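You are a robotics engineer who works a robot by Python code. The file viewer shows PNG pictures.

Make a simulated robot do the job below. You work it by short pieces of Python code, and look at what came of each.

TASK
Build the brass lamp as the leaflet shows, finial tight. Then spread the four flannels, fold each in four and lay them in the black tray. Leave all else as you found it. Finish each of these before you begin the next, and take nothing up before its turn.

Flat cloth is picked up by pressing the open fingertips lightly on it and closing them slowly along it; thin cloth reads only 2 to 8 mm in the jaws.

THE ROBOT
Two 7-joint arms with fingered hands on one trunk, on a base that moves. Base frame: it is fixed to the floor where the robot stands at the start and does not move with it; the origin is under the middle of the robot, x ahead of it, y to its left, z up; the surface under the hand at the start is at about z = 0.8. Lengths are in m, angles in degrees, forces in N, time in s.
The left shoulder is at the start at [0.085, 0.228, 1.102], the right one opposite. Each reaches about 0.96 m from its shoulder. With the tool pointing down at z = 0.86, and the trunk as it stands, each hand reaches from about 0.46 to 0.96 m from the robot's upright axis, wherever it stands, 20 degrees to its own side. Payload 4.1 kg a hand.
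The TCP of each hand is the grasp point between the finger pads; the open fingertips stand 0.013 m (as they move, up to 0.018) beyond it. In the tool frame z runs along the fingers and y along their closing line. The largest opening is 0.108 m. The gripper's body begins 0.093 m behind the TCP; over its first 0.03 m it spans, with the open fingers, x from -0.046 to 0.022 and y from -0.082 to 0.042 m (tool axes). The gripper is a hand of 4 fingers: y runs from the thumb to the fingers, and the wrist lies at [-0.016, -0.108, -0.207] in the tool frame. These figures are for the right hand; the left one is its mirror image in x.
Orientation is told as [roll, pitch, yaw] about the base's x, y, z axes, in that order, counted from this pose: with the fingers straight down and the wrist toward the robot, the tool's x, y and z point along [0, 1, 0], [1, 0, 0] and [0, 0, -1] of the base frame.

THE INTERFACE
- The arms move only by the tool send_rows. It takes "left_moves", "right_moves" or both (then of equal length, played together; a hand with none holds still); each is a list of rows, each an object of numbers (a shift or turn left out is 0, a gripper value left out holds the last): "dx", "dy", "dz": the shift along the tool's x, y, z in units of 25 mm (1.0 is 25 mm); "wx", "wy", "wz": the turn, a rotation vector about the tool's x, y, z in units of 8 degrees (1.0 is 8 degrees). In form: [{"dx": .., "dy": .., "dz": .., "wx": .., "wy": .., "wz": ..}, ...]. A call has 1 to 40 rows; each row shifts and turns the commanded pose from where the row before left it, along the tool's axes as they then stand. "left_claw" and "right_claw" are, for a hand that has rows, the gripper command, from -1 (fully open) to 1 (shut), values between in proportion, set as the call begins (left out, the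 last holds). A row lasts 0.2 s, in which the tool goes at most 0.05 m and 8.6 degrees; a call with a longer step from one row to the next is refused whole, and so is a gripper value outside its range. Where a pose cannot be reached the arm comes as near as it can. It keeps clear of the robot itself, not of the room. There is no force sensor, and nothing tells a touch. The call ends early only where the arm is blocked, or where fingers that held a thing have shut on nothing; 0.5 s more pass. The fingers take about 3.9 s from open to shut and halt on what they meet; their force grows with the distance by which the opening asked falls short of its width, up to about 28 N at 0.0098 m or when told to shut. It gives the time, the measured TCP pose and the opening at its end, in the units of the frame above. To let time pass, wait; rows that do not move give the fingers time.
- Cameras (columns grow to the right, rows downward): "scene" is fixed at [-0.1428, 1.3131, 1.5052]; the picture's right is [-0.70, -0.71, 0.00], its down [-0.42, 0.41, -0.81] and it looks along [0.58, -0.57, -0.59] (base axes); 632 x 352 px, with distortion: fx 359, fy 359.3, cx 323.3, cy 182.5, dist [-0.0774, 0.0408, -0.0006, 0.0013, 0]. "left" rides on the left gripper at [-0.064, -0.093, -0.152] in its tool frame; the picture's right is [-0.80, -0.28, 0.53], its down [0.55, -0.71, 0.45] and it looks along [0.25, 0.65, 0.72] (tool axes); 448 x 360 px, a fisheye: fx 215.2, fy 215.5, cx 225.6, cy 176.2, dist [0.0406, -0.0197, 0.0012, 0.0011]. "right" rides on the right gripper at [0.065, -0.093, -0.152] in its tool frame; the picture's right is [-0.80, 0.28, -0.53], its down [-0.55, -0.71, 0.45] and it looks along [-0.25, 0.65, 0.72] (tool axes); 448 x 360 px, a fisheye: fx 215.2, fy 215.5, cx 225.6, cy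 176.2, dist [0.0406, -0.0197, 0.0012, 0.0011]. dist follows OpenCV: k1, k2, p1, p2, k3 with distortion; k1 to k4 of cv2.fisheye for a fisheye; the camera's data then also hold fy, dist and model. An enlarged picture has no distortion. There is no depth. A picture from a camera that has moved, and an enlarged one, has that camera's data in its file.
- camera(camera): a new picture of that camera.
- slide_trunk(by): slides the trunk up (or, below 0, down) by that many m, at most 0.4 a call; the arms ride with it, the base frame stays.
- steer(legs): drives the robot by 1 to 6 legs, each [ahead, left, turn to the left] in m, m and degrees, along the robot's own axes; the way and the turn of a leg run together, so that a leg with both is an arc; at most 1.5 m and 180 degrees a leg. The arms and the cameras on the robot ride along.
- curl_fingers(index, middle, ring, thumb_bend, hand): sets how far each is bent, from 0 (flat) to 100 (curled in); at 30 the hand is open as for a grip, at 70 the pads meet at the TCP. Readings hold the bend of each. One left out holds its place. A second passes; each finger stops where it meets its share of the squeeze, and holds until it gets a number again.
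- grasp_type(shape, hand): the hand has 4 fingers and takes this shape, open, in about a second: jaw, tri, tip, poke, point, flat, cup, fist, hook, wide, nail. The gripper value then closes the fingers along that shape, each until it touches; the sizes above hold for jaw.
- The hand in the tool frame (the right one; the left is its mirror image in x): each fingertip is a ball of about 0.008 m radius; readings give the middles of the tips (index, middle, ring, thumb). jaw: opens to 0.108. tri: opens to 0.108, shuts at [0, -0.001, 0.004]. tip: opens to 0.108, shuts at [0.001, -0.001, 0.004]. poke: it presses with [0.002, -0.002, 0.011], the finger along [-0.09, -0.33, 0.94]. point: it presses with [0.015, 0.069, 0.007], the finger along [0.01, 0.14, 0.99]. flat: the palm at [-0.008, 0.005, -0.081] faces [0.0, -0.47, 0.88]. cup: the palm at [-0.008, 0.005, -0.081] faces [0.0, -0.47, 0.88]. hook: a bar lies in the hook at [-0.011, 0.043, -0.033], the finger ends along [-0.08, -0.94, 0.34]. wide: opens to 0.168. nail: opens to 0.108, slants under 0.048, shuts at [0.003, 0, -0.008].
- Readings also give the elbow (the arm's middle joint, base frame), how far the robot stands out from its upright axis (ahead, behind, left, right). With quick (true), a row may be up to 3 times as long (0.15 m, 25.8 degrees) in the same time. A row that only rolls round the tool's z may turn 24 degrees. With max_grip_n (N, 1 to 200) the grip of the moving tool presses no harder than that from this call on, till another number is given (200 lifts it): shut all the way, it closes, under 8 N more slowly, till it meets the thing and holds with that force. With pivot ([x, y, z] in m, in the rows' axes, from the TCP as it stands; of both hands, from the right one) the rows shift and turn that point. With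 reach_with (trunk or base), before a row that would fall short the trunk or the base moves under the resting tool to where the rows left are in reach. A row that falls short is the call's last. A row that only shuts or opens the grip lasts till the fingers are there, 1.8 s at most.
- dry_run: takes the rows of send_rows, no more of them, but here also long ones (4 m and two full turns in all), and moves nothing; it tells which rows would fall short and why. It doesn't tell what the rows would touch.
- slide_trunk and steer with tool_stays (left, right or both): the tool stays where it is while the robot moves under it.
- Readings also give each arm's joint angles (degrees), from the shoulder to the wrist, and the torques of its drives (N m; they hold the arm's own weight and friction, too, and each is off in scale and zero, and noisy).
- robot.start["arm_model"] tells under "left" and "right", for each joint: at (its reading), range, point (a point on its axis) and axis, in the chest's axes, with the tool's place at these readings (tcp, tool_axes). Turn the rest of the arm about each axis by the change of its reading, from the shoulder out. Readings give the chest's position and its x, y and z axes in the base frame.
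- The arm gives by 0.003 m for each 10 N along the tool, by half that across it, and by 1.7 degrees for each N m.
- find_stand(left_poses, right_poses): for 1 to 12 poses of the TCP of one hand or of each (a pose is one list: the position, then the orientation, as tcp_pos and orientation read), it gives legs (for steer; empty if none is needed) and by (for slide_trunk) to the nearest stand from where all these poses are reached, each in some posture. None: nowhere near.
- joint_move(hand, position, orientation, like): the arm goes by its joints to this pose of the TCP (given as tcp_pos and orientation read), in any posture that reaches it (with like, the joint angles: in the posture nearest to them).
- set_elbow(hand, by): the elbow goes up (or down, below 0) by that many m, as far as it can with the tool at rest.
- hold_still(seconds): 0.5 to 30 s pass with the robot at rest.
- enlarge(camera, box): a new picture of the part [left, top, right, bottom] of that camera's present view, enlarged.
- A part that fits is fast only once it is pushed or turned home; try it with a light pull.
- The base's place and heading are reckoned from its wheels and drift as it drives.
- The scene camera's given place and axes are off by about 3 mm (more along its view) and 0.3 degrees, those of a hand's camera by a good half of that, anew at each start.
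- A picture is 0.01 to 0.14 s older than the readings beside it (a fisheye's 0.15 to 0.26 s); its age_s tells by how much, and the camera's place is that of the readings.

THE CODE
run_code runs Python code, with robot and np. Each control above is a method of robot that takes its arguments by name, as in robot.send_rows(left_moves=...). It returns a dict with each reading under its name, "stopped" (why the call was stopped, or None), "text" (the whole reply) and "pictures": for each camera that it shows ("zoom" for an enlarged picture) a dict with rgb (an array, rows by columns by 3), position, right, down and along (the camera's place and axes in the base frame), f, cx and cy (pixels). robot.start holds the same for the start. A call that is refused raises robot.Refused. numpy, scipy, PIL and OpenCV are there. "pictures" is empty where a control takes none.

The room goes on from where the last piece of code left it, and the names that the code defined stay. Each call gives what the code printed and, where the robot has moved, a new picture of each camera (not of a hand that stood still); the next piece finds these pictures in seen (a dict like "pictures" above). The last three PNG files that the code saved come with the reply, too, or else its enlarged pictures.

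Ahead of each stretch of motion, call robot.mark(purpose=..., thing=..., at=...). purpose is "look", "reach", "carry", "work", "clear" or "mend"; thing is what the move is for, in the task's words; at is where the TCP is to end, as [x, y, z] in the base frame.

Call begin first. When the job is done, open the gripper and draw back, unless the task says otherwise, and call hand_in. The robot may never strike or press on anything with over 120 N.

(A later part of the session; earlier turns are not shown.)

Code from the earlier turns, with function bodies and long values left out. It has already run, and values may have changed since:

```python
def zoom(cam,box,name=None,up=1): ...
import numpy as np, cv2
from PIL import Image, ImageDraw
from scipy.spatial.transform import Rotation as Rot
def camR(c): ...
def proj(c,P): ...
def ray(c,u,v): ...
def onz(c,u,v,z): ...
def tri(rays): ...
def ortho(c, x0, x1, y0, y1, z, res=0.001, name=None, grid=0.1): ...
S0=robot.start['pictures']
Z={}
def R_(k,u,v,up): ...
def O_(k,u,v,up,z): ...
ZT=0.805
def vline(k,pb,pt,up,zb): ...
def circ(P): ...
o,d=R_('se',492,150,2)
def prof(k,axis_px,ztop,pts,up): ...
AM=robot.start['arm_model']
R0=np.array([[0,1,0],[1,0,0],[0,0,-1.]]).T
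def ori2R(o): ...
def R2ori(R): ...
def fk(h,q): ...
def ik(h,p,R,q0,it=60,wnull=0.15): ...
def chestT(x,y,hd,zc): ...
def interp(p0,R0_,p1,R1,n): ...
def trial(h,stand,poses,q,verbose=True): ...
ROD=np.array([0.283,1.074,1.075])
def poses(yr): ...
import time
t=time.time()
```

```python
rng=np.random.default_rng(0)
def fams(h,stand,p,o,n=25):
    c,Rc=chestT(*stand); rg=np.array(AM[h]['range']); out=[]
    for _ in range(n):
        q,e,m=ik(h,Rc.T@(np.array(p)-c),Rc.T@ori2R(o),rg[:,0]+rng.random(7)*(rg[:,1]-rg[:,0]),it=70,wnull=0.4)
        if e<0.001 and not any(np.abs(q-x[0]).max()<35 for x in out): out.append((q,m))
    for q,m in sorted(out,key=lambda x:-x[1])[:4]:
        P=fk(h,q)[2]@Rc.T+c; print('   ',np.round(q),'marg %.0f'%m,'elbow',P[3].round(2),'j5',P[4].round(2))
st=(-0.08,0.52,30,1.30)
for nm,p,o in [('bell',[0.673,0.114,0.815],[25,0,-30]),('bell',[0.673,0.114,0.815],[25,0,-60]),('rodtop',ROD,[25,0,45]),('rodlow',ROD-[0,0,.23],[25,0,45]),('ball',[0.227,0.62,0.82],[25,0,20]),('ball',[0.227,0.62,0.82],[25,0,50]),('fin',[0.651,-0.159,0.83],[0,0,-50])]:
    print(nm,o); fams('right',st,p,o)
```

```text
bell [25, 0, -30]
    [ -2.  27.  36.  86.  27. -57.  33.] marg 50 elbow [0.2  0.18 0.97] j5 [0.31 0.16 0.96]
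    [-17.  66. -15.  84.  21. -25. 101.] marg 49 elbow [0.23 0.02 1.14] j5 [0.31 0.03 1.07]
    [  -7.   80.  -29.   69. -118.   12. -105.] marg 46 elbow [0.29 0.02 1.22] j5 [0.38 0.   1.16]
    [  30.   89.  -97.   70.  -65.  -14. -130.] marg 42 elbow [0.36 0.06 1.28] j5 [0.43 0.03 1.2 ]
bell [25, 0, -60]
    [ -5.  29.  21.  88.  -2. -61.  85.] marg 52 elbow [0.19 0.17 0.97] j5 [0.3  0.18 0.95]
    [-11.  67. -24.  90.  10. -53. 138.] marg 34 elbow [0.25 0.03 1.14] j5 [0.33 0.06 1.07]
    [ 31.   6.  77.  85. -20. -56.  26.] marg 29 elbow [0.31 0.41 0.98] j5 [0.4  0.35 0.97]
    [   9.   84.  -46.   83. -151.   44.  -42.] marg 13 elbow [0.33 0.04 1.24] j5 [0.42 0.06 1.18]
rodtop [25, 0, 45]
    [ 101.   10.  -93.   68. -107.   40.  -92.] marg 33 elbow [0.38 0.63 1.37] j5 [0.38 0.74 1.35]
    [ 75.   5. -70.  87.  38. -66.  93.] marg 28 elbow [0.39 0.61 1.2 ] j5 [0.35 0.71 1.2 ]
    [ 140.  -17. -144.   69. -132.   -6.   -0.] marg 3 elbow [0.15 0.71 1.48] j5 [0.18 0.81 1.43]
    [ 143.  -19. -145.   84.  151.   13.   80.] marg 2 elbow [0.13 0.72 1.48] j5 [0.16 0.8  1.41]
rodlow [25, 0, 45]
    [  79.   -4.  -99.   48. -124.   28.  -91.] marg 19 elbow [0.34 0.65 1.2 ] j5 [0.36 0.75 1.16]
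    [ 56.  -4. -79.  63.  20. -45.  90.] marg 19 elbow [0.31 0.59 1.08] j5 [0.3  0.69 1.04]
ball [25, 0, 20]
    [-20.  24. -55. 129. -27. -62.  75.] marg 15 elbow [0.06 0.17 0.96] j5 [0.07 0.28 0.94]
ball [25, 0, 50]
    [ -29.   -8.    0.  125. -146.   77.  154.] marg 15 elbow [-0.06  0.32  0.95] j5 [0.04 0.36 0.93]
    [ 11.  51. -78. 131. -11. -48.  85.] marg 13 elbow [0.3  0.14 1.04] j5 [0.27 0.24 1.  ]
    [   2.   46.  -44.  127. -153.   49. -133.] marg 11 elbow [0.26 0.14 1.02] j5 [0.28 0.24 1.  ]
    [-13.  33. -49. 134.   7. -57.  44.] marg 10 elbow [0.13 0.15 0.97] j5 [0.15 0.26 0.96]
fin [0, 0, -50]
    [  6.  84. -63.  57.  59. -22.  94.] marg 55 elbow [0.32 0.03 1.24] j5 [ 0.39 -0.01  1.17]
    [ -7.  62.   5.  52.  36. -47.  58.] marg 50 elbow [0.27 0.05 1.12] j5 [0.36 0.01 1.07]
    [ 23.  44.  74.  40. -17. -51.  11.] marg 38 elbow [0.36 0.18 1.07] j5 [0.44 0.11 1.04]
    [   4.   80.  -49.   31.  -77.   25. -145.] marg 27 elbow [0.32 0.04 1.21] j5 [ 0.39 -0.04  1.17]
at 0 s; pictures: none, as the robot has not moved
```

```python
seeds=[[60,40,-70,80,-115,55,-100],[20,60,-60,110,-130,50,-100]]
def best(st,p,tilt,yaws):
    c,Rc=chestT(*st); b=(-9,None,None)
    for yw in yaws:
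        for s in seeds[:1]:
            q,e,m=ik('right',Rc.T@(np.array(p)-c),Rc.T@ori2R([tilt,0,yw]),s,it=35,wnull=0.3)
            if e<0.001 and q[5]>15:
                m=min(m,q[3]-20)
                if m>b[0]: b=(m,yw,q)
    return b
t=time.time(); res=[]
for y in (0.42,0.5,0.58):
  for dx in (-0.06,0.0):
    for hd in (10,22,34):
      for zc in (1.25,1.36):
        st=(-0.158*y+dx,y,hd,zc)
        r=[best(st,ROD-[0,0,.23],25,(30,50)),best(st,ROD+[0,0,.04],25,(30,50)),best(st,[0.227,0.62,0.82],25,(0,20,40)),best(st,[0.673,0.114,0.815],25,(-70,-45)),best(st,[0.651,-0.159,0.83],0,(-90,-60))]
        res.append((min(x[0] for x in r),st,[(round(x[0]),x[1]) for x in r]))
for r in sorted(res,key=lambda x:-x[0])[:14]: print(round(r[0]),np.round(r[1],2),r[2])
print(time.time()-t)
```

```text
12 [-0.08  0.5  34.    1.25] [(26, 50), (39, 50), (12, 0), (21, -70), (25, -60)]
8 [-0.08  0.5  22.    1.25] [(8, 50), (22, 50), (15, 0), (21, -70), (23, -60)]
2 [-0.14  0.5  34.    1.25] [(25, 50), (41, 50), (9, 0), (28, -70), (2, -60)]
2 [-0.08  0.5  34.    1.36] [(11, 30), (35, 50), (8, 0), (13, -70), (2, -60)]
-3 [-0.07  0.42 34.    1.25] [(-3, 30), (21, 30), (20, 0), (20, -70), (45, -60)]
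-5 [-0.14  0.5  22.    1.25] [(6, 30), (23, 50), (11, 40), (30, -45), (-5, -60)]
-9 [-0.13  0.42 10.    1.25] [(-9, None), (-9, None), (16, 0), (30, -70), (15, -60)]
-9 [-0.13  0.42 10.    1.36] [(-9, None), (-9, None), (6, 40), (29, -70), (-9, None)]
-9 [-0.13  0.42 22.    1.25] [(-9, None), (-9, None), (17, 0), (26, -70), (25, -60)]
-9 [-0.13  0.42 22.    1.36] [(-9, None), (-9, None), (8, 0), (24, -70), (1, -60)]
-9 [-0.13  0.42 34.    1.25] [(-9, None), (17, 30), (18, 0), (25, -70), (29, -60)]
-9 [-0.13  0.42 34.    1.36] [(-9, None), (15, 30), (9, 0), (20, -70), (8, -60)]
-9 [-0.07  0.42 10.    1.25] [(-9, None), (-9, None), (14, 0), (24, -70), (36, -60)]
-9 [-0.07  0.42 10.    1.36] [(-9, None), (-9, None), (8, 0), (22, -70), (17, -60)]
6.932351589202881
at 0 s; pictures: none, as the robot has not moved
```

```python
ST=dict(robot.start)
def upd(r):
    global ST
    ST.update({k:v for k,v in r.items() if k not in('pictures',)})
    if r.get('stopped'): print('STOPPED',r['stopped'])
    return r
def show(h='right'):
    print('t',ST['time'],h,'pos',ST[h+'_tcp_pos'],'ori',ST[h+'_orientation'],'w',ST[h+'_width'],'bend',ST[h+'_bend'])
    print('  tips',ST[h+'_fingertips']); print('  q',ST[h+'_joint angles'],'elbow',ST[h+'_elbow'],'chest',ST['chest position'])
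robot.mark(purpose='reach',thing='bell-shaped lamp part (step 2)',at=[0.673,0.114,0.815])
r=upd(robot.grasp_type(shape='tip',hand='right')); print(r['text'])
```

```text
time: 0.9
left_tcp_pos: [0.0996, 0.6517, 0.9115]
left_orientation: [-0.2, 0.1, 0.1]
left_width: 0.1076
left_shape: jaw
left_bend: [30.0, 30.0, 30.0, 30.0]
left_fingertips: [[-0.0092, 0.061, 0.0035], [0.0101, 0.0608, 0.0042], [0.0281, 0.0612, -0.0005], [0.0075, -0.0608, 0.0021]]
left_joint angles: [135.8, 75.4, 94.0, 102.2, -104.5, -83.9, -147.5]
left_joint torques: [2.55, -13.78, -5.42, -3.31, -0.18, -0.54, -0.1]
left_elbow: [0.208, 0.518, 1.321]
right_tcp_pos: [0.6311, 0.1167, 0.9796]
right_orientation: [-0.1, 0.1, -0.1]
right_width: 0.1
right_shape: tip
right_bend: [31.0, 90.0, 93.0, 31.0]
right_fingertips: [[0.0011, 0.0615, 0.0031], [-0.01, -0.0043, -0.0458], [-0.0258, -0.0077, -0.0567], [-0.0072, -0.0618, 0.0021]]
right_joint angles: [97.3, 23.8, -62.8, 80.4, -119.1, 92.3, -106.9]
right_joint torques: [23.33, 6.55, 10.07, -2.09, 0.07, -0.13, 0.0]
right_elbow: [0.47, -0.229, 1.154]
trunk travel left (down, up): [-0.573, 0.367]
robot x, y, heading: [-0.0001, 0.001, -0.0]
stands out: [0.7, 0.29, 0.77, 0.31]
chest position: [0.0033, 0.0026, 1.0656]
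chest axes: [[1.0, 0.0, -0.0031], [0.0, 1.0, -0.0025], [0.0031, 0.0025, 1.0]]
at 1 s; pictures: scene, right
```

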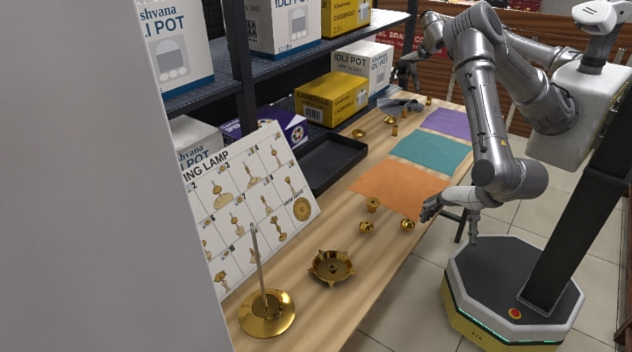

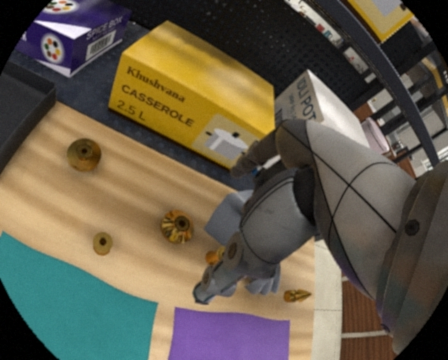

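```python
def pose(h): return np.array(ST[h+'_tcp_pos'],float), ori2R(ST[h+'_orientation'])
def toR(o): return o if np.shape(o)==(3,3) else ori2R(o)
def plan(start,wps,v=0.04,w=7.0,blend=0.03,n=None,ease=True):
    """start (p,R); wps list of (p,ori or None); smooth, corner-rounded list of poses, one a row"""
    P=[np.array(start[0],float)];Rs=[start[1]]
    for p,o in wps:
        P.append(np.array(p,float)); Rs.append(Rs[-1] if o is None else toR(o))
    dp=[P[0]];dq=[Rot.from_matrix(Rs[0]).as_quat()]
    for i in range(len(P)-1):
        L=max(np.linalg.norm(P[i+1]-P[i])/v,np.degrees(Rot.from_matrix(Rs[i+1]@Rs[i].T).magnitude())/w)
        for pp,RR in interp(P[i],Rs[i],P[i+1],Rs[i+1],max(1,int(np.ceil(L*40)))):
            q=Rot.from_matrix(RR).as_quat(); q=q if np.dot(q,dq[-1])>0 else -q
            dp.append(pp);dq.append(q)
    X=np.c_[dp,dq]; k=int(blend/v*40) if len(wps)>1 else 0
    k=min(k,len(X)//2-1)
    if k>1:
        Xe=np.vstack([2*X[0]-X[k:0:-1],X,2*X[-1]-X[-2:-k-2:-1]]); ker=np.ones(2*k+1)/(2*k+1)
        X=np.stack([np.convolve(Xe[:,j],ker,'valid') for j in range(7)],1)
    L=(len(X)-1)/40.
    if n is None: n=int(np.ceil(L+(1.0 if ease and L>1.5 else 0)))
    n=max(n,1); tt=np.arange(1,n+1)/n
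    if ease and n>=3:
        vel=np.ones(n); vel[0]=vel[-1]=0.5; tt=np.cumsum(vel)/vel.sum()
    out=[]
    for s in tt:
        f=s*(len(X)-1); i=min(int(f),len(X)-2); x=X[i]+(X[i+1]-X[i])*(f-i)
        out.append((x[:3],Rot.from_quat(x[3:]).as_matrix()))
    return out
def rows_of(start,seq):
    p,R=start; rows=[]
    for pp,RR in seq:
        d=R.T@(pp-p)/0.025; w=np.degrees(Rot.from_matrix(R.T@RR).as_rotvec())/8
        rows.append(dict(zip(['dx','dy','dz','wx','wy','wz'],[float(round(x,5)) for x in np.r_[d,w]]))); p,R=pp,RR
    return rows
def claw_of(wd): return float(np.clip(1-2*wd/0.108,-1,1))
def go(h,wps,claw=None,dry=False,pad=0,grip=None,**kw):
    s=pose(h); seq=plan(s,wps,**kw); rows=rows_of(s,seq)+[{}]*pad
    if dry:
        r=robot.dry_run(**{h+'_moves':rows}); print(len(rows),'rows:',r['text']); return r
    for i in range(0,len(rows),40):
        a={h+'_moves':rows[i:i+40]}
        if claw is not None: a[h+'_claw']=claw
        if grip is not None: a['max_grip_n']=grip
        r=upd(robot.send_rows(**a))
        if r['stopped']: break
    p,R=pose(h)
    print('err mm',np.round((p-seq[-1][0])*1000,1),'deg',np.round(np.degrees(Rot.from_matrix(R@seq[-1][1].T).as_rotvec()),2)); show(h)
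    return r
def tips(h):
    p,R=pose(h); return np.array(ST[h+'_fingertips'])@R.T+p
go('right',[([0.673,0.114,0.868],[25,0,0])],dry=True)
r=go('right',[([0.673,0.114,0.868],[25,0,0])],claw=claw_of(0.075),v=0.03)
print(tips('right')); print(r['text'][:300]); print(r['pictures'].keys())
```

```text
5 rows: every row is in reach
right fingertips at the last pose, as now bent (base frame): [[0.733, 0.115, 0.867], [0.668, 0.083, 0.91], [0.664, 0.063, 0.912], [0.611, 0.108, 0.864]]
err mm [-1.2 -0.4  0.9] deg [ 0.1 -0.2  0.1]
t 5.7 right pos [0.6718, 0.1136, 0.8689] ori [25.1, -0.2, 0.1] w 0.0781 bend [42.0, 93.0, 95.0, 41.0]
  tips [[-0.0009, 0.0446, 0.0051], [-0.0101, -0.0035, -0.0497], [-0.0274, -0.0081, -0.0601], [-0.0055, -0.0449, 0.0031]]
  q [76.8, 29.8, -59.7, 86.5, -128.2, 66.0, -98.9] elbow [0.464, -0.31, 1.031] chest [0.0034, 0.0022, 1.0658]
[[0.7164 0.115  0.8641]
 [0.6682 0.0834 0.9096]
 [0.6636 0.0633 0.9117]
 [0.6269 0.1099 0.8636]]
time: 5.7
left_tcp_pos: [0.0996, 0.6517, 0.9115]
left_orientation: [-0.2, 0.1, 0.1]
left_width: 0.1076
left_shape: jaw
left_bend: [30.0, 30.0, 30.0, 30.0]
left_fingertips: [[-0.0092, 0.061, 0.0035], [0.0101, 0.0608, 0.0042], [0.0281, 0.0612, -0.0005], [0.0075, -0.0608, 0.0021]]
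left_joint angles: [1
dict_keys([])
at 6 s; pictures: scene, right
```

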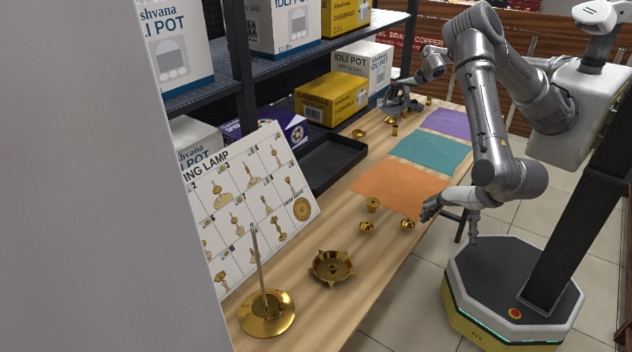

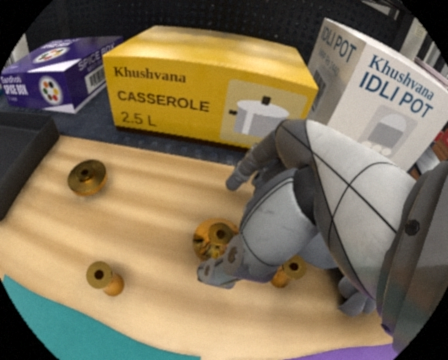

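```python
CMD={'right':(np.array([0.673,0.114,0.868]),ori2R([25,0,0]))}
Z['r3']=zoom('right',[180,205,260,285],'a',2)
Z['r4']=zoom('right',[50,145,190,305],'b',2.5)
Z['r5']=zoom('right',[160,240,330,360],'c',2.5)
Z['sh']=zoom('scene',[355,75,440,135])
```

```text
at 6 s; pictures: a.png, b.png, c.png
```

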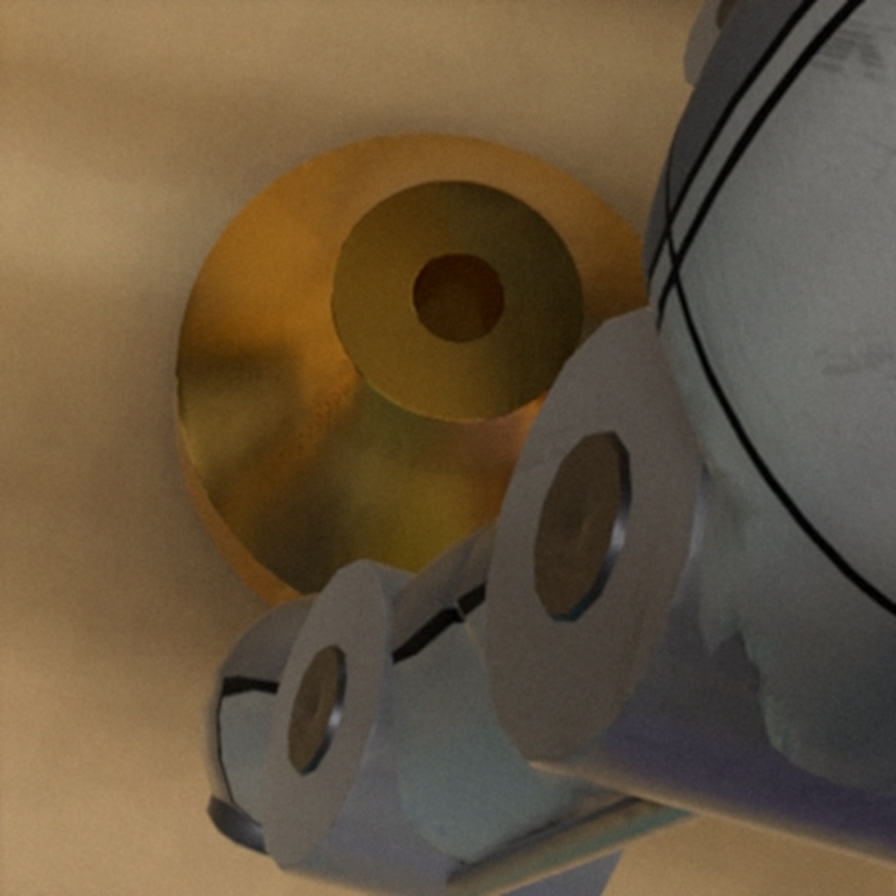

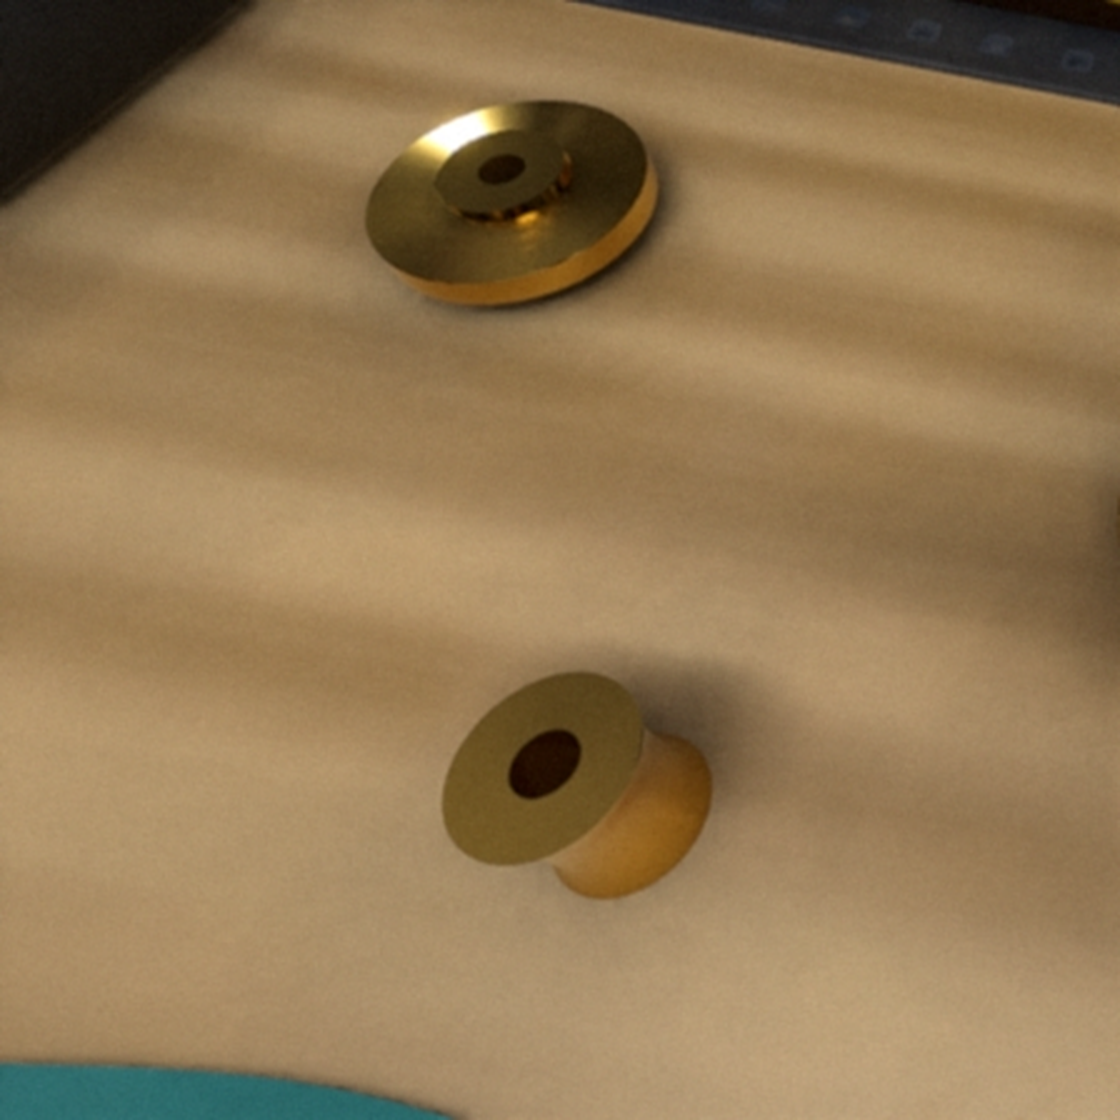

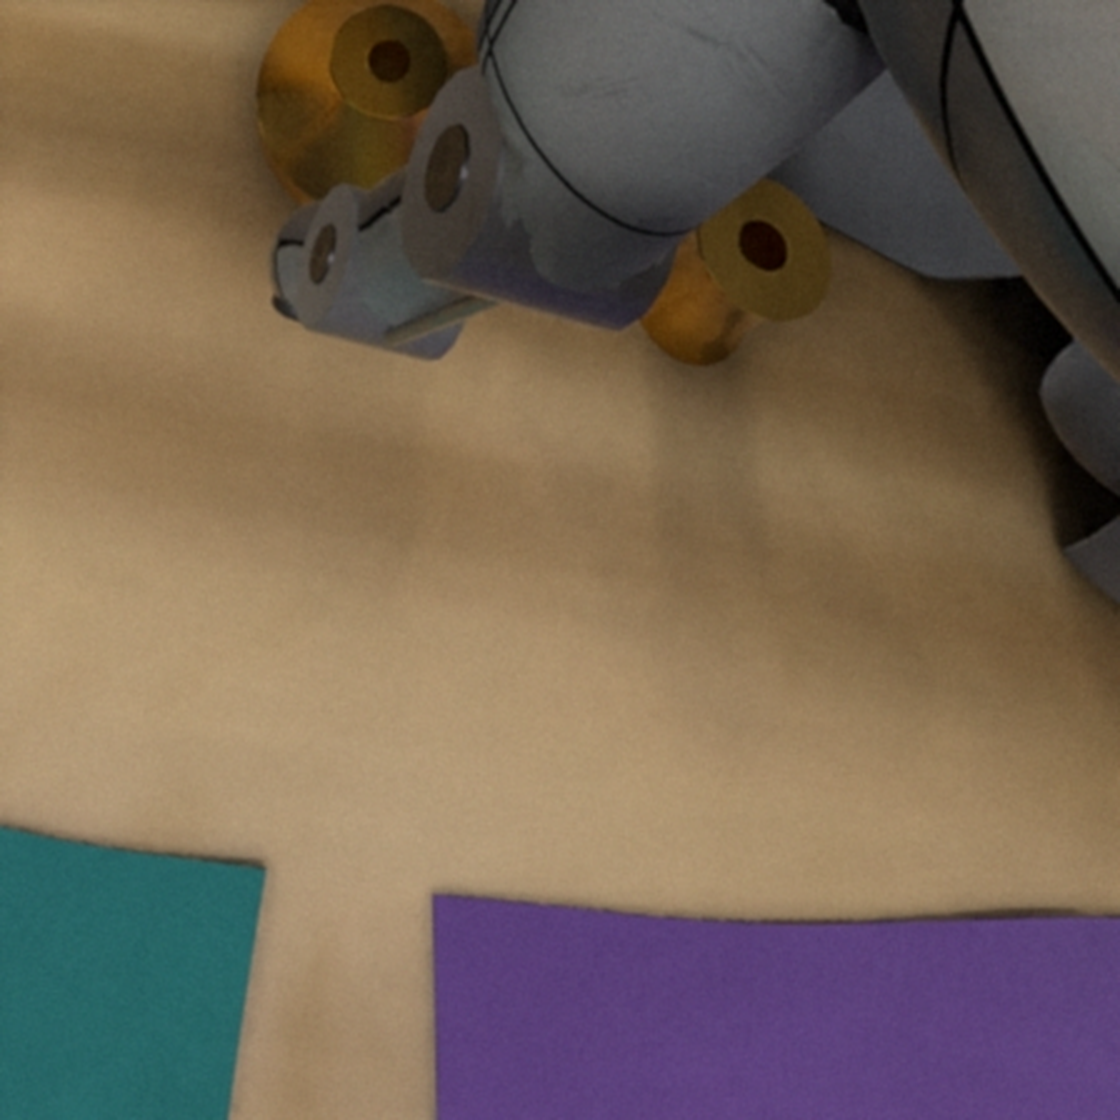

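```python
print('bell',tri([R_('r3',458,297,2),R_('r1',867,643,2.5)]))
print('disc',tri([R_('r4',501,169,2.5),R_('r1',311,283,2.5)]))
print('tube1',tri([R_('r4',545,764,2.5),R_('r1',419,767,2.5)]))
print('teal',tri([R_('r5',265,869,2.5),R_('r1',712,1096,2.5)]))
print('purple',tri([R_('r5',433,894,2.5),R_('r1',803,1114,2.5)]))
print('tube2',tri([R_('r5',763,245,2.5),R_('sa',780,244,2)]),O_('r5',763,245,2.5,0.843))
for z in (0.828,0.832,0.836): print('top',z,circ([O_('r3',u,v,2,z) for u,v in [(455,180),(332,297),(583,305),(465,421),(370,383),(545,213),(366,216)]]))
for z in (0.806,0.809,0.812,0.815): print('band top',z,circ([O_('r3',u,v,2,z) for u,v in [(420,134),(177,375),(250,204),(560,172),(640,241),(210,500),(300,592)]]))
for z in (0.80,0.803,0.806): print('band bot',z,[np.linalg.norm(O_('r3',u,v,2,z)[:2]-O_('r3',458,297,2,0.832)[:2]).round(4) for u,v in [(272,607),(225,555)]])
for z in (0.80,0.803,0.806): print('tube1 bot',z,circ([O_('r4',u,v,2.5,z) for u,v in [(556,872),(600,898),(660,877),(703,824),(711,785),(690,744)]]))
print(O_('r4',545,764,2.5,0.843),O_('r4',545,764,2.5,0.846))
```

```text
bell (array([0.6813, 0.1125, 0.8216]), [0.00024647350436071507, 0.0002464735043608823])
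disc (array([0.691 , 0.3072, 0.8231]), [0.00013830901268451816, 0.00013830901268440247])
tube1 (array([0.5887, 0.2008, 0.8418]), [0.0007436649317761959, 0.000743664931776263])
teal (array([0.5555, 0.0911, 0.8026]), [0.0009685101873829932, 0.0009685101873831371])
purple (array([0.5599, 0.0645, 0.8014]), [0.0009104393272744101, 0.0009104393272743224])
tube2 (array([0.6563, 0.0345, 0.8476]), [0.002046296258931115, 0.002046296258931137]) [0.6602 0.0334 0.843 ]
top 0.828 (array([0.6782, 0.1122]), np.float64(0.013196939806564547), np.float64(0.0002871903236993257))
top 0.832 (array([0.6762, 0.1121]), np.float64(0.012939940005080483), np.float64(0.0002815975228379064))
top 0.836 (array([0.6743, 0.1121]), np.float64(0.012682940203564965), np.float64(0.00027600472201520093))
band top 0.806 (array([0.6801, 0.1125]), np.float64(0.028869154556561458), np.float64(0.00010343502717730796))
band top 0.809 (array([0.6788, 0.1124]), np.float64(0.028488294997770242), np.float64(0.00010207044898594142))
band top 0.812 (array([0.6774, 0.1124]), np.float64(0.02810743543897432), np.float64(0.00010070587078645984))
band top 0.815 (array([0.6761, 0.1123]), np.float64(0.027726575880185882), np.float64(9.934129260069646e-05))
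band bot 0.8 [np.float64(0.0261), np.float64(0.0262)]
band bot 0.803 [np.float64(0.0269), np.float64(0.0269)]
band bot 0.806 [np.float64(0.0278), np.float64(0.0275)]
tube1 bot 0.8 (array([0.5882, 0.2013]), np.float64(0.013063881773198506), np.float64(5.450298776108614e-05))
tube1 bot 0.803 (array([0.5881, 0.2001]), np.float64(0.012895965555052012), np.float64(5.380243521066648e-05))
tube1 bot 0.806 (array([0.5879, 0.1989]), np.float64(0.012728049336873883), np.float64(5.310188267172028e-05))
[0.5879 0.2    0.843 ] [0.5878 0.1986 0.846 ]
at 6 s; pictures: none, as the robot has not moved
```

```python
ZT=0.801
def tipmid(wd):
    # middle between index and thumb tips in the tool frame for the tip shape at this opening
    s=wd/0.078
    return np.array([0.001-0.0042*s,0,0.0038+0.0005*s])
def tcp_for(c,o,wd): return np.array(c)-ori2R(o)@tipmid(wd)
o=[25,0,0]; T=tcp_for([0.677,0.1122,ZT+0.0088],o,0.056); print(T)
r=go('right',[(T,o)],v=0.02)
print(tips('right'))
```

```text
[0.677  0.1123 0.8144]
err mm [ 0.2 -0.3  1.3] deg [ 0.1 -0.1  0.2]
t 7.0 right pos [0.6772, 0.112, 0.8157] ori [25.1, -0.1, 0.2] w 0.0777 bend [42.0, 93.0, 95.0, 41.0]
  tips [[-0.0009, 0.0446, 0.0051], [-0.0101, -0.0035, -0.0497], [-0.0274, -0.0081, -0.0601], [-0.0055, -0.0449, 0.0031]]
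  q [73.2, 28.5, -62.3, 84.4, -131.7, 61.5, -98.8] elbow [0.46, -0.309, 1.003] chest [0.0032, 0.0021, 1.0658]
[[0.7218 0.1135 0.8108]
 [0.6737 0.0818 0.8564]
 [0.6692 0.0617 0.8585]
 [0.6323 0.1082 0.8105]]
at 7 s; pictures: scene, right
```

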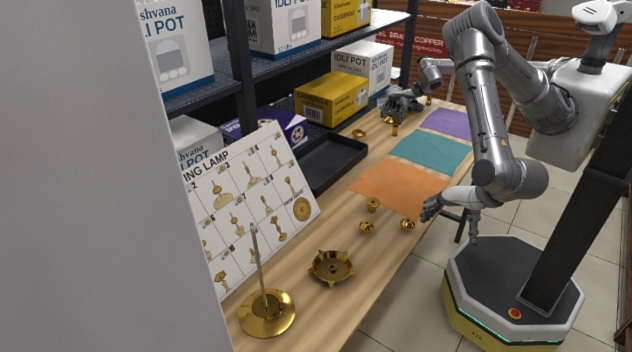

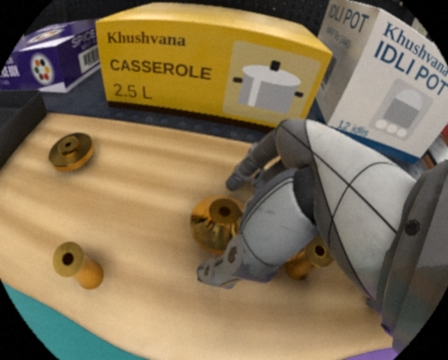

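```python
r=upd(robot.camera(camera='right')); show()
def mark_pts(z,pts,name,up=2,circles=(),segs=()):
    im=cv2.resize(z['rgb'],None,fx=up,fy=up,interpolation=cv2.INTER_CUBIC).copy()
    f=lambda P:(proj(z,P)+0.5)*up-0.5
    for P in pts:
        u,v=f(P)[0]; cv2.drawMarker(im,(int(round(u)),int(round(v))),(255,0,0),cv2.MARKER_CROSS,12,1)
    for c,rad in circles:
        t=np.linspace(0,2*np.pi,48,endpoint=False); 
        for u,v in f(np.array(c)+rad*np.c_[np.cos(t),np.sin(t),0*t]): cv2.circle(im,(int(round(u)),int(round(v))),1,(0,255,0),-1)
    for a,b in segs:
        uv=f([a,b]); cv2.line(im,tuple(int(round(x)) for x in uv[0]),tuple(int(round(x)) for x in uv[1]),(0,255,255),1)
    Image.fromarray(im).save(name+'.png')
Z['r6']=zoom('right',[165,160,285,295])
tp=tips('right')
mark_pts(Z['r6'],[tp[0],tp[3],[0.677,0.1122,0.831]],'a',2,circles=[([0.677,0.1122,0.831],0.013),([0.677,0.1122,0.8125],0.028)])
Z['s1']=zoom('scene',[365,95,420,135],'b',2)
```

```text
t 7.0 right pos [0.6772, 0.112, 0.8157] ori [25.1, -0.1, 0.2] w 0.0777 bend [42.0, 93.0, 95.0, 41.0]
  tips [[-0.0009, 0.0446, 0.0051], [-0.0101, -0.0035, -0.0497], [-0.0274, -0.0081, -0.0601], [-0.0055, -0.0449, 0.0031]]
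  q [73.2, 28.5, -62.3, 84.4, -131.7, 61.5, -98.8] elbow [0.46, -0.309, 1.003] chest [0.0032, 0.0021, 1.0658]
at 7 s; pictures: a.png, b.png
```

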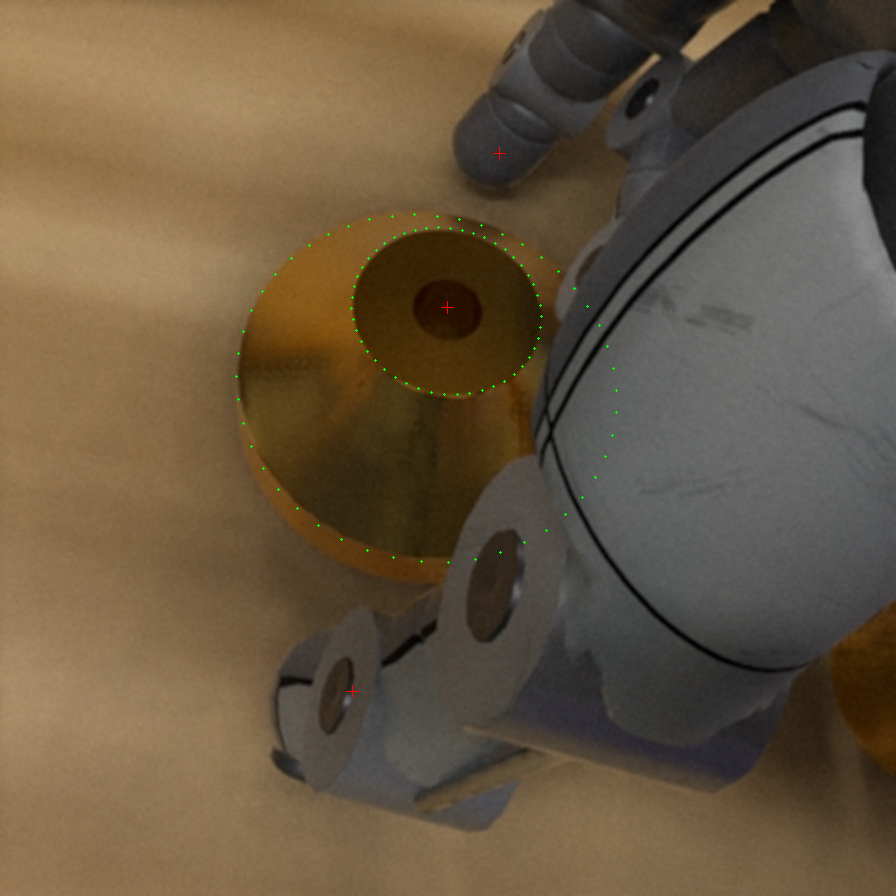

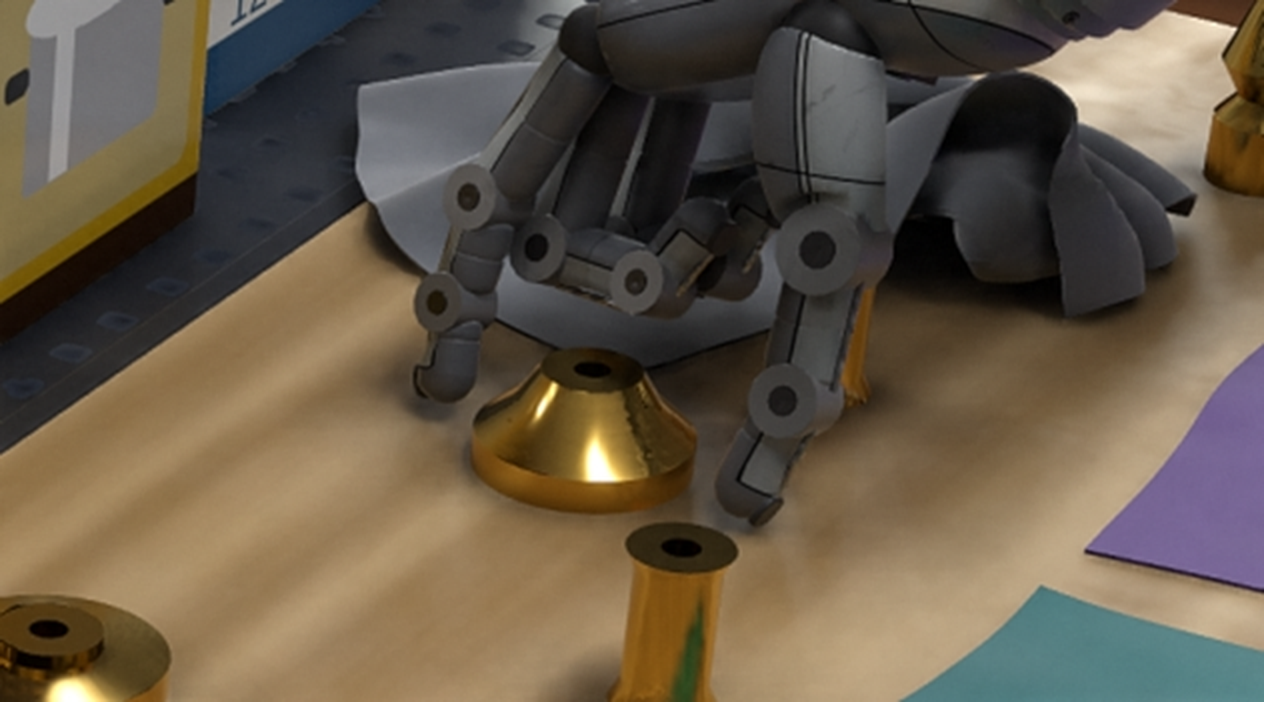

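```python
p,R=pose('right')
r=go('right',[(p+[0,0,-0.0007],None)],claw=1,pad=6)
print(tips('right'))
Z['r7']=zoom('right',[165,160,285,295],'a',2)
Z['s1']=zoom('scene',[365,95,420,135],'b',2)
```

```text
err mm [0.3 0.1 4.4] deg [0.1 0.  0. ]
t 11.1 right pos [0.6775, 0.1121, 0.8194] ori [25.2, -0.1, 0.2] w 0.0429 bend [58.0, 96.0, 97.0, 52.0]
  tips [[0.0007, 0.0243, 0.0031], [-0.0092, -0.0037, -0.055], [-0.0275, -0.0074, -0.0629], [-0.0029, -0.0313, 0.0028]]
  q [73.4, 28.5, -62.1, 84.2, -131.2, 61.5, -99.1] elbow [0.46, -0.308, 1.005] chest [0.0023, 0.002, 1.0658]
[[0.7018 0.1141 0.8169]
 [0.6738 0.0803 0.8652]
 [0.6702 0.0604 0.8646]
 [0.6462 0.1106 0.8156]]
at 11 s; pictures: scene, right, a.png, b.png
```

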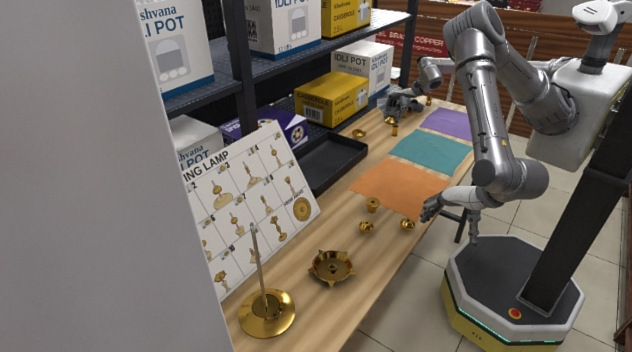

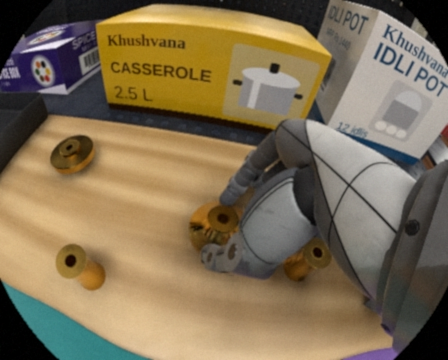

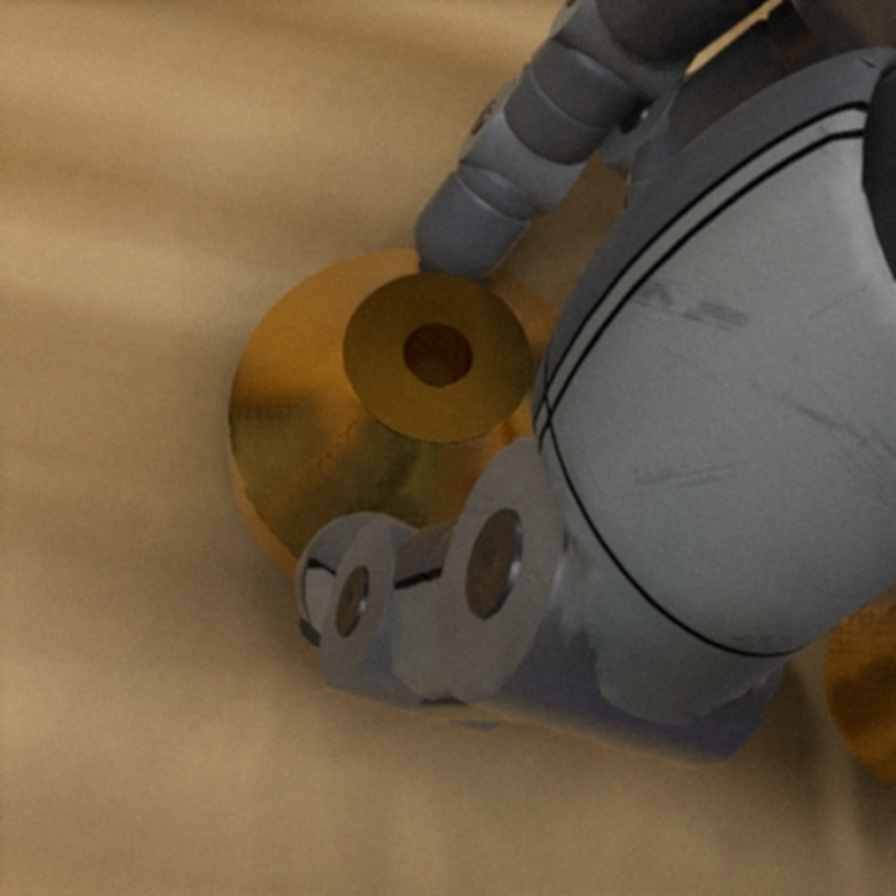

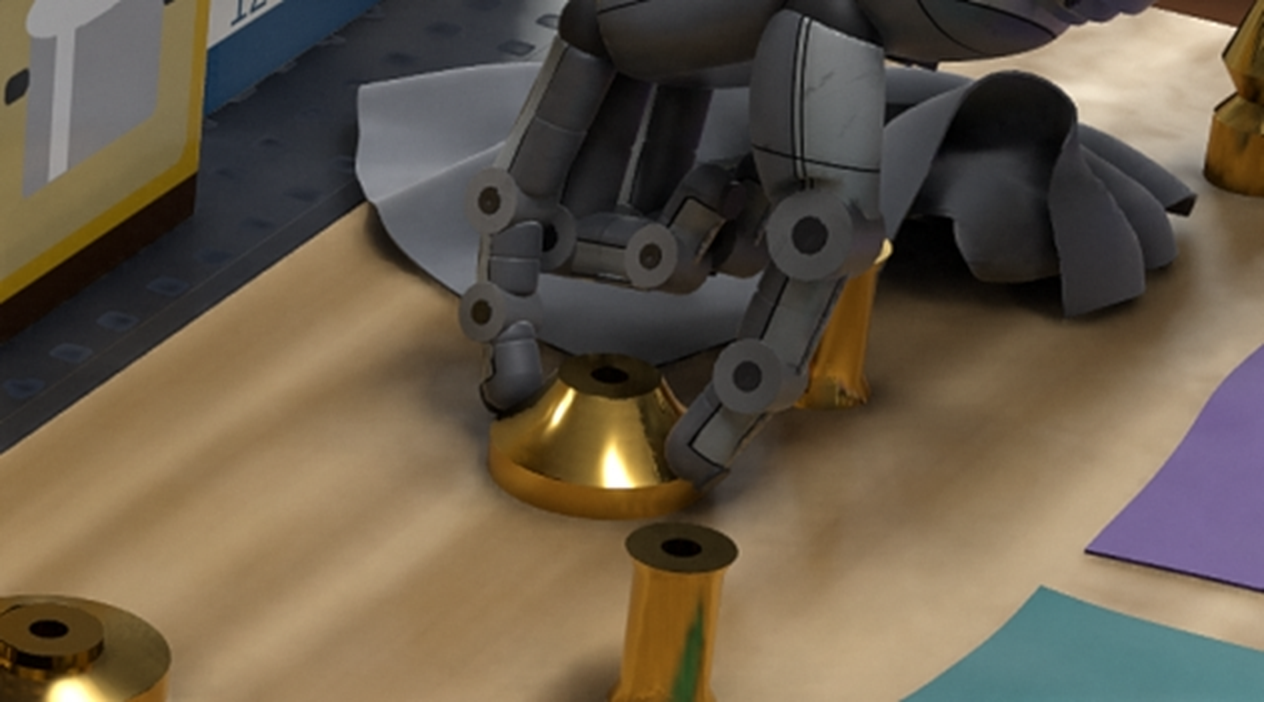

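```python
Z['r8']=zoom('right',[45,230,115,300],'a',2)
Z['r9']=zoom('right',[40,120,110,190],'b',2)
Z['r10']=zoom('right',[270,220,345,295],'c',2)
print(ST['right_joint torques'])
```

```text
[17.96, 3.58, 5.34, -0.37, 0.42, 0.75, -0.31]
at 11 s; pictures: a.png, b.png, c.png
```

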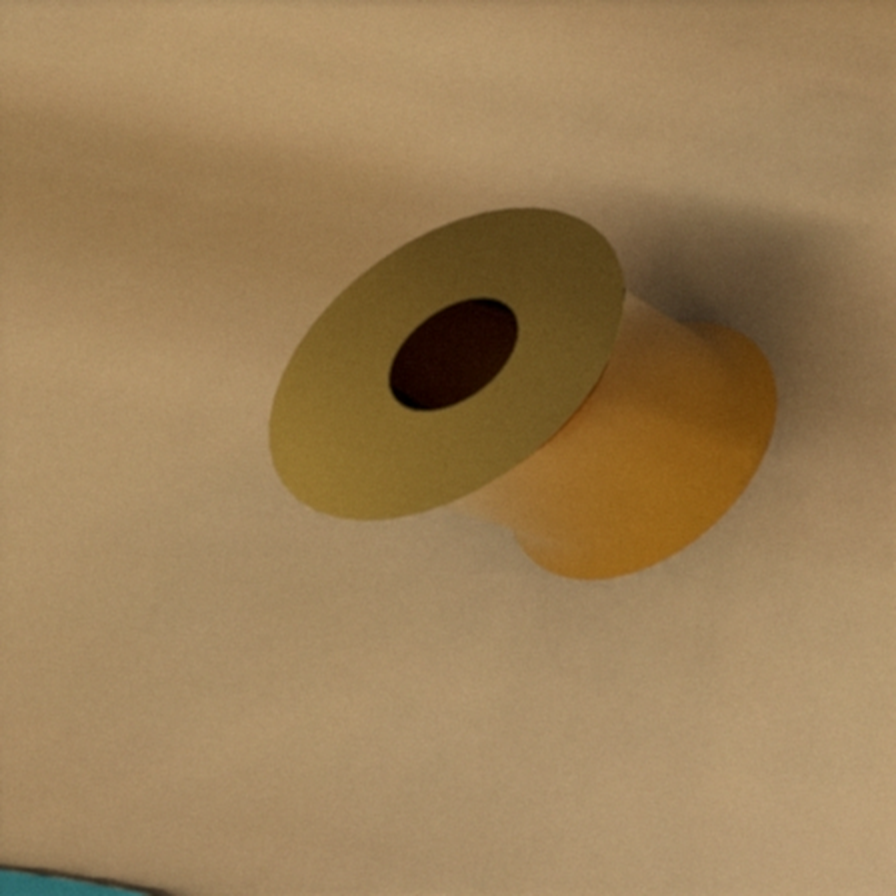

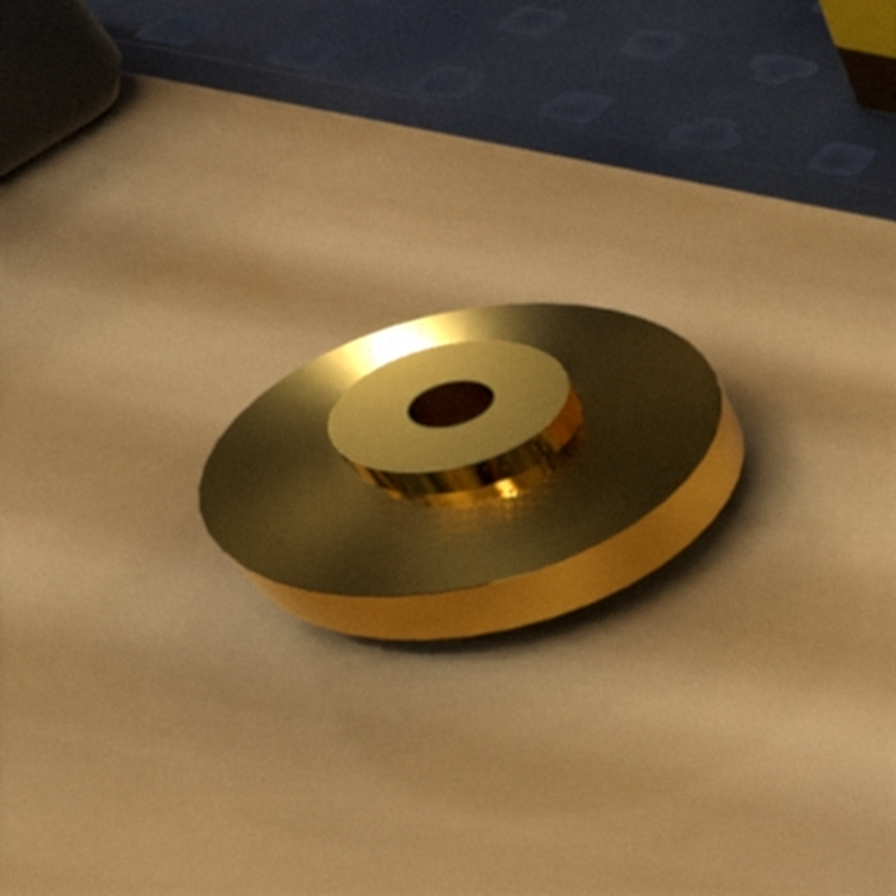

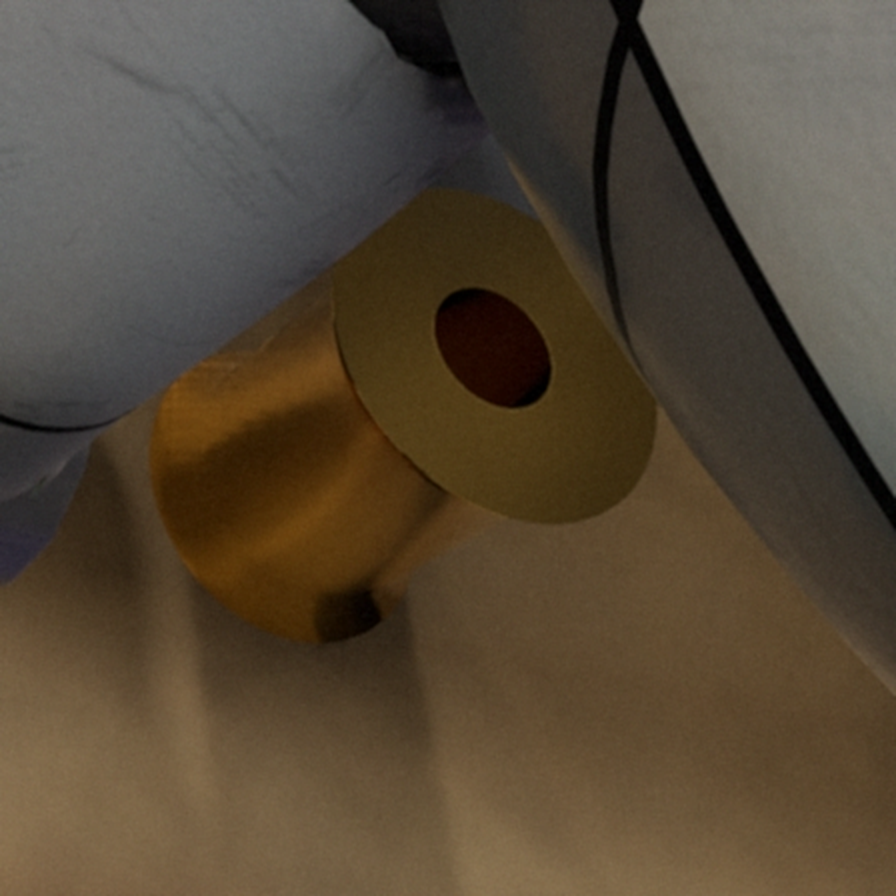

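```python
from scipy.optimize import least_squares
t1,e=tri([R_('r8',454,354,2),R_('r4',545,764,2.5),R_('r1',419,767,2.5)]);print('tube1',t1,e)
print(tri([R_('r8',454,354,2),R_('r4',545,764,2.5)]),tri([R_('r8',454,354,2),R_('r1',419,767,2.5)]))
dc,e=tri([R_('r9',451,403,2),R_('r4',501,169,2.5),R_('r1',311,283,2.5)]);print('disc',dc,e)
t2,e=tri([R_('r10',493,348,2),R_('r5',763,245,2.5)]);print('tube2',t2,e)
def fit_zr(k,pts,up,cxy,z0):
    f=lambda x:[np.linalg.norm(O_(k,u,v,up,x[0])[:2]-cxy[:2])-x[1] for u,v in pts]
    s=least_squares(f,[z0,0.02]); return s.x,np.abs(s.fun).max()
print('t1 top',fit_zr('r8',[(525,208),(270,430),(365,520),(625,290),(380,262),(540,452)],2,t1,0.84))
print('t1 bot',fit_zr('r8',[(515,533),(595,580),(700,538),(777,400),(740,332)],2,t1,0.80))
print('t2 bot',fit_zr('r10',[(152,460),(200,588),(325,643),(385,620),(165,393)],2,t2,0.80))
print('disc top',fit_zr('r9',[(329,428),(569,385),(480,339),(410,473)],2,dc,0.82))
print('disc band top',fit_zr('r9',[(199,495),(722,400),(545,303),(380,596),(600,545),(340,350)],2,dc,0.82))
print('disc band bot',fit_zr('r9',[(410,640),(745,450),(600,598),(300,617),(700,535)],2,dc,0.82))
print('bell',tri([R_('r3',458,297,2),R_('r6',448,310,2),R_('r1',867,643,2.5)]))
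```

```text
tube1 [0.5888 0.201  0.841 ] [0.0002072436747515851, 0.0007951159874314275, 0.0007423506174840868]
(array([0.5886, 0.2021, 0.8389]), [0.00041786159880241916, 0.0004178615988024059]) (array([0.5893, 0.2011, 0.8407]), [0.00036168022568560255, 0.00036168022568547207])
disc [0.6916 0.3076 0.8223] [0.0005876323543714776, 0.0005168493774187322, 0.00011066994770997886]
tube2 [0.6587 0.035  0.8469] [0.00016096964549866392, 0.00016096964549851557]
t1 top (array([0.8404, 0.0134]), np.float64(0.000299501257798122))
t1 bot (array([0.7996, 0.0132]), np.float64(0.0003425952829653467))
t2 bot (array([0.8072, 0.0126]), np.float64(0.0004625373326514418))
disc top (array([0.8223, 0.0133]), np.float64(0.0008243869236540264))
disc band top (array([0.8159, 0.0293]), np.float64(0.0005954113830938419))
disc band bot (array([0.8077, 0.0293]), np.float64(0.0007236847634033809))
bell (array([0.6811, 0.1125, 0.8227]), [0.0005102082205593401, 0.0005609617957599672, 0.00022663029647320866])
at 11 s; pictures: none, as the robot has not moved
```

```python
Z['s2']=zoom('scene',[378,110,408,128])
tp=tips('right')
mark_pts(Z['s2'],[tp[0],tp[3],tp[1]],'a',2)
for z in (0.822,0.826,0.83): print(O_('r7',438,355,2,z), circ([O_('r7',u,v,2,z) for u,v in [(343,355),(435,273),(531,365),(445,442)]]))
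```

```text
[0.677  0.1119 0.822 ] (array([0.6773, 0.112 ]), np.float64(0.013549561051170283), np.float64(3.810416379866101e-05))
[0.6748 0.1117 0.826 ] (array([0.675 , 0.1118]), np.float64(0.013215416512313982), np.float64(3.716448036880128e-05))
[0.6725 0.1116 0.83  ] (array([0.6727, 0.1117]), np.float64(0.012881271973450844), np.float64(3.6224796924994376e-05))
at 11 s; pictures: a.png
```

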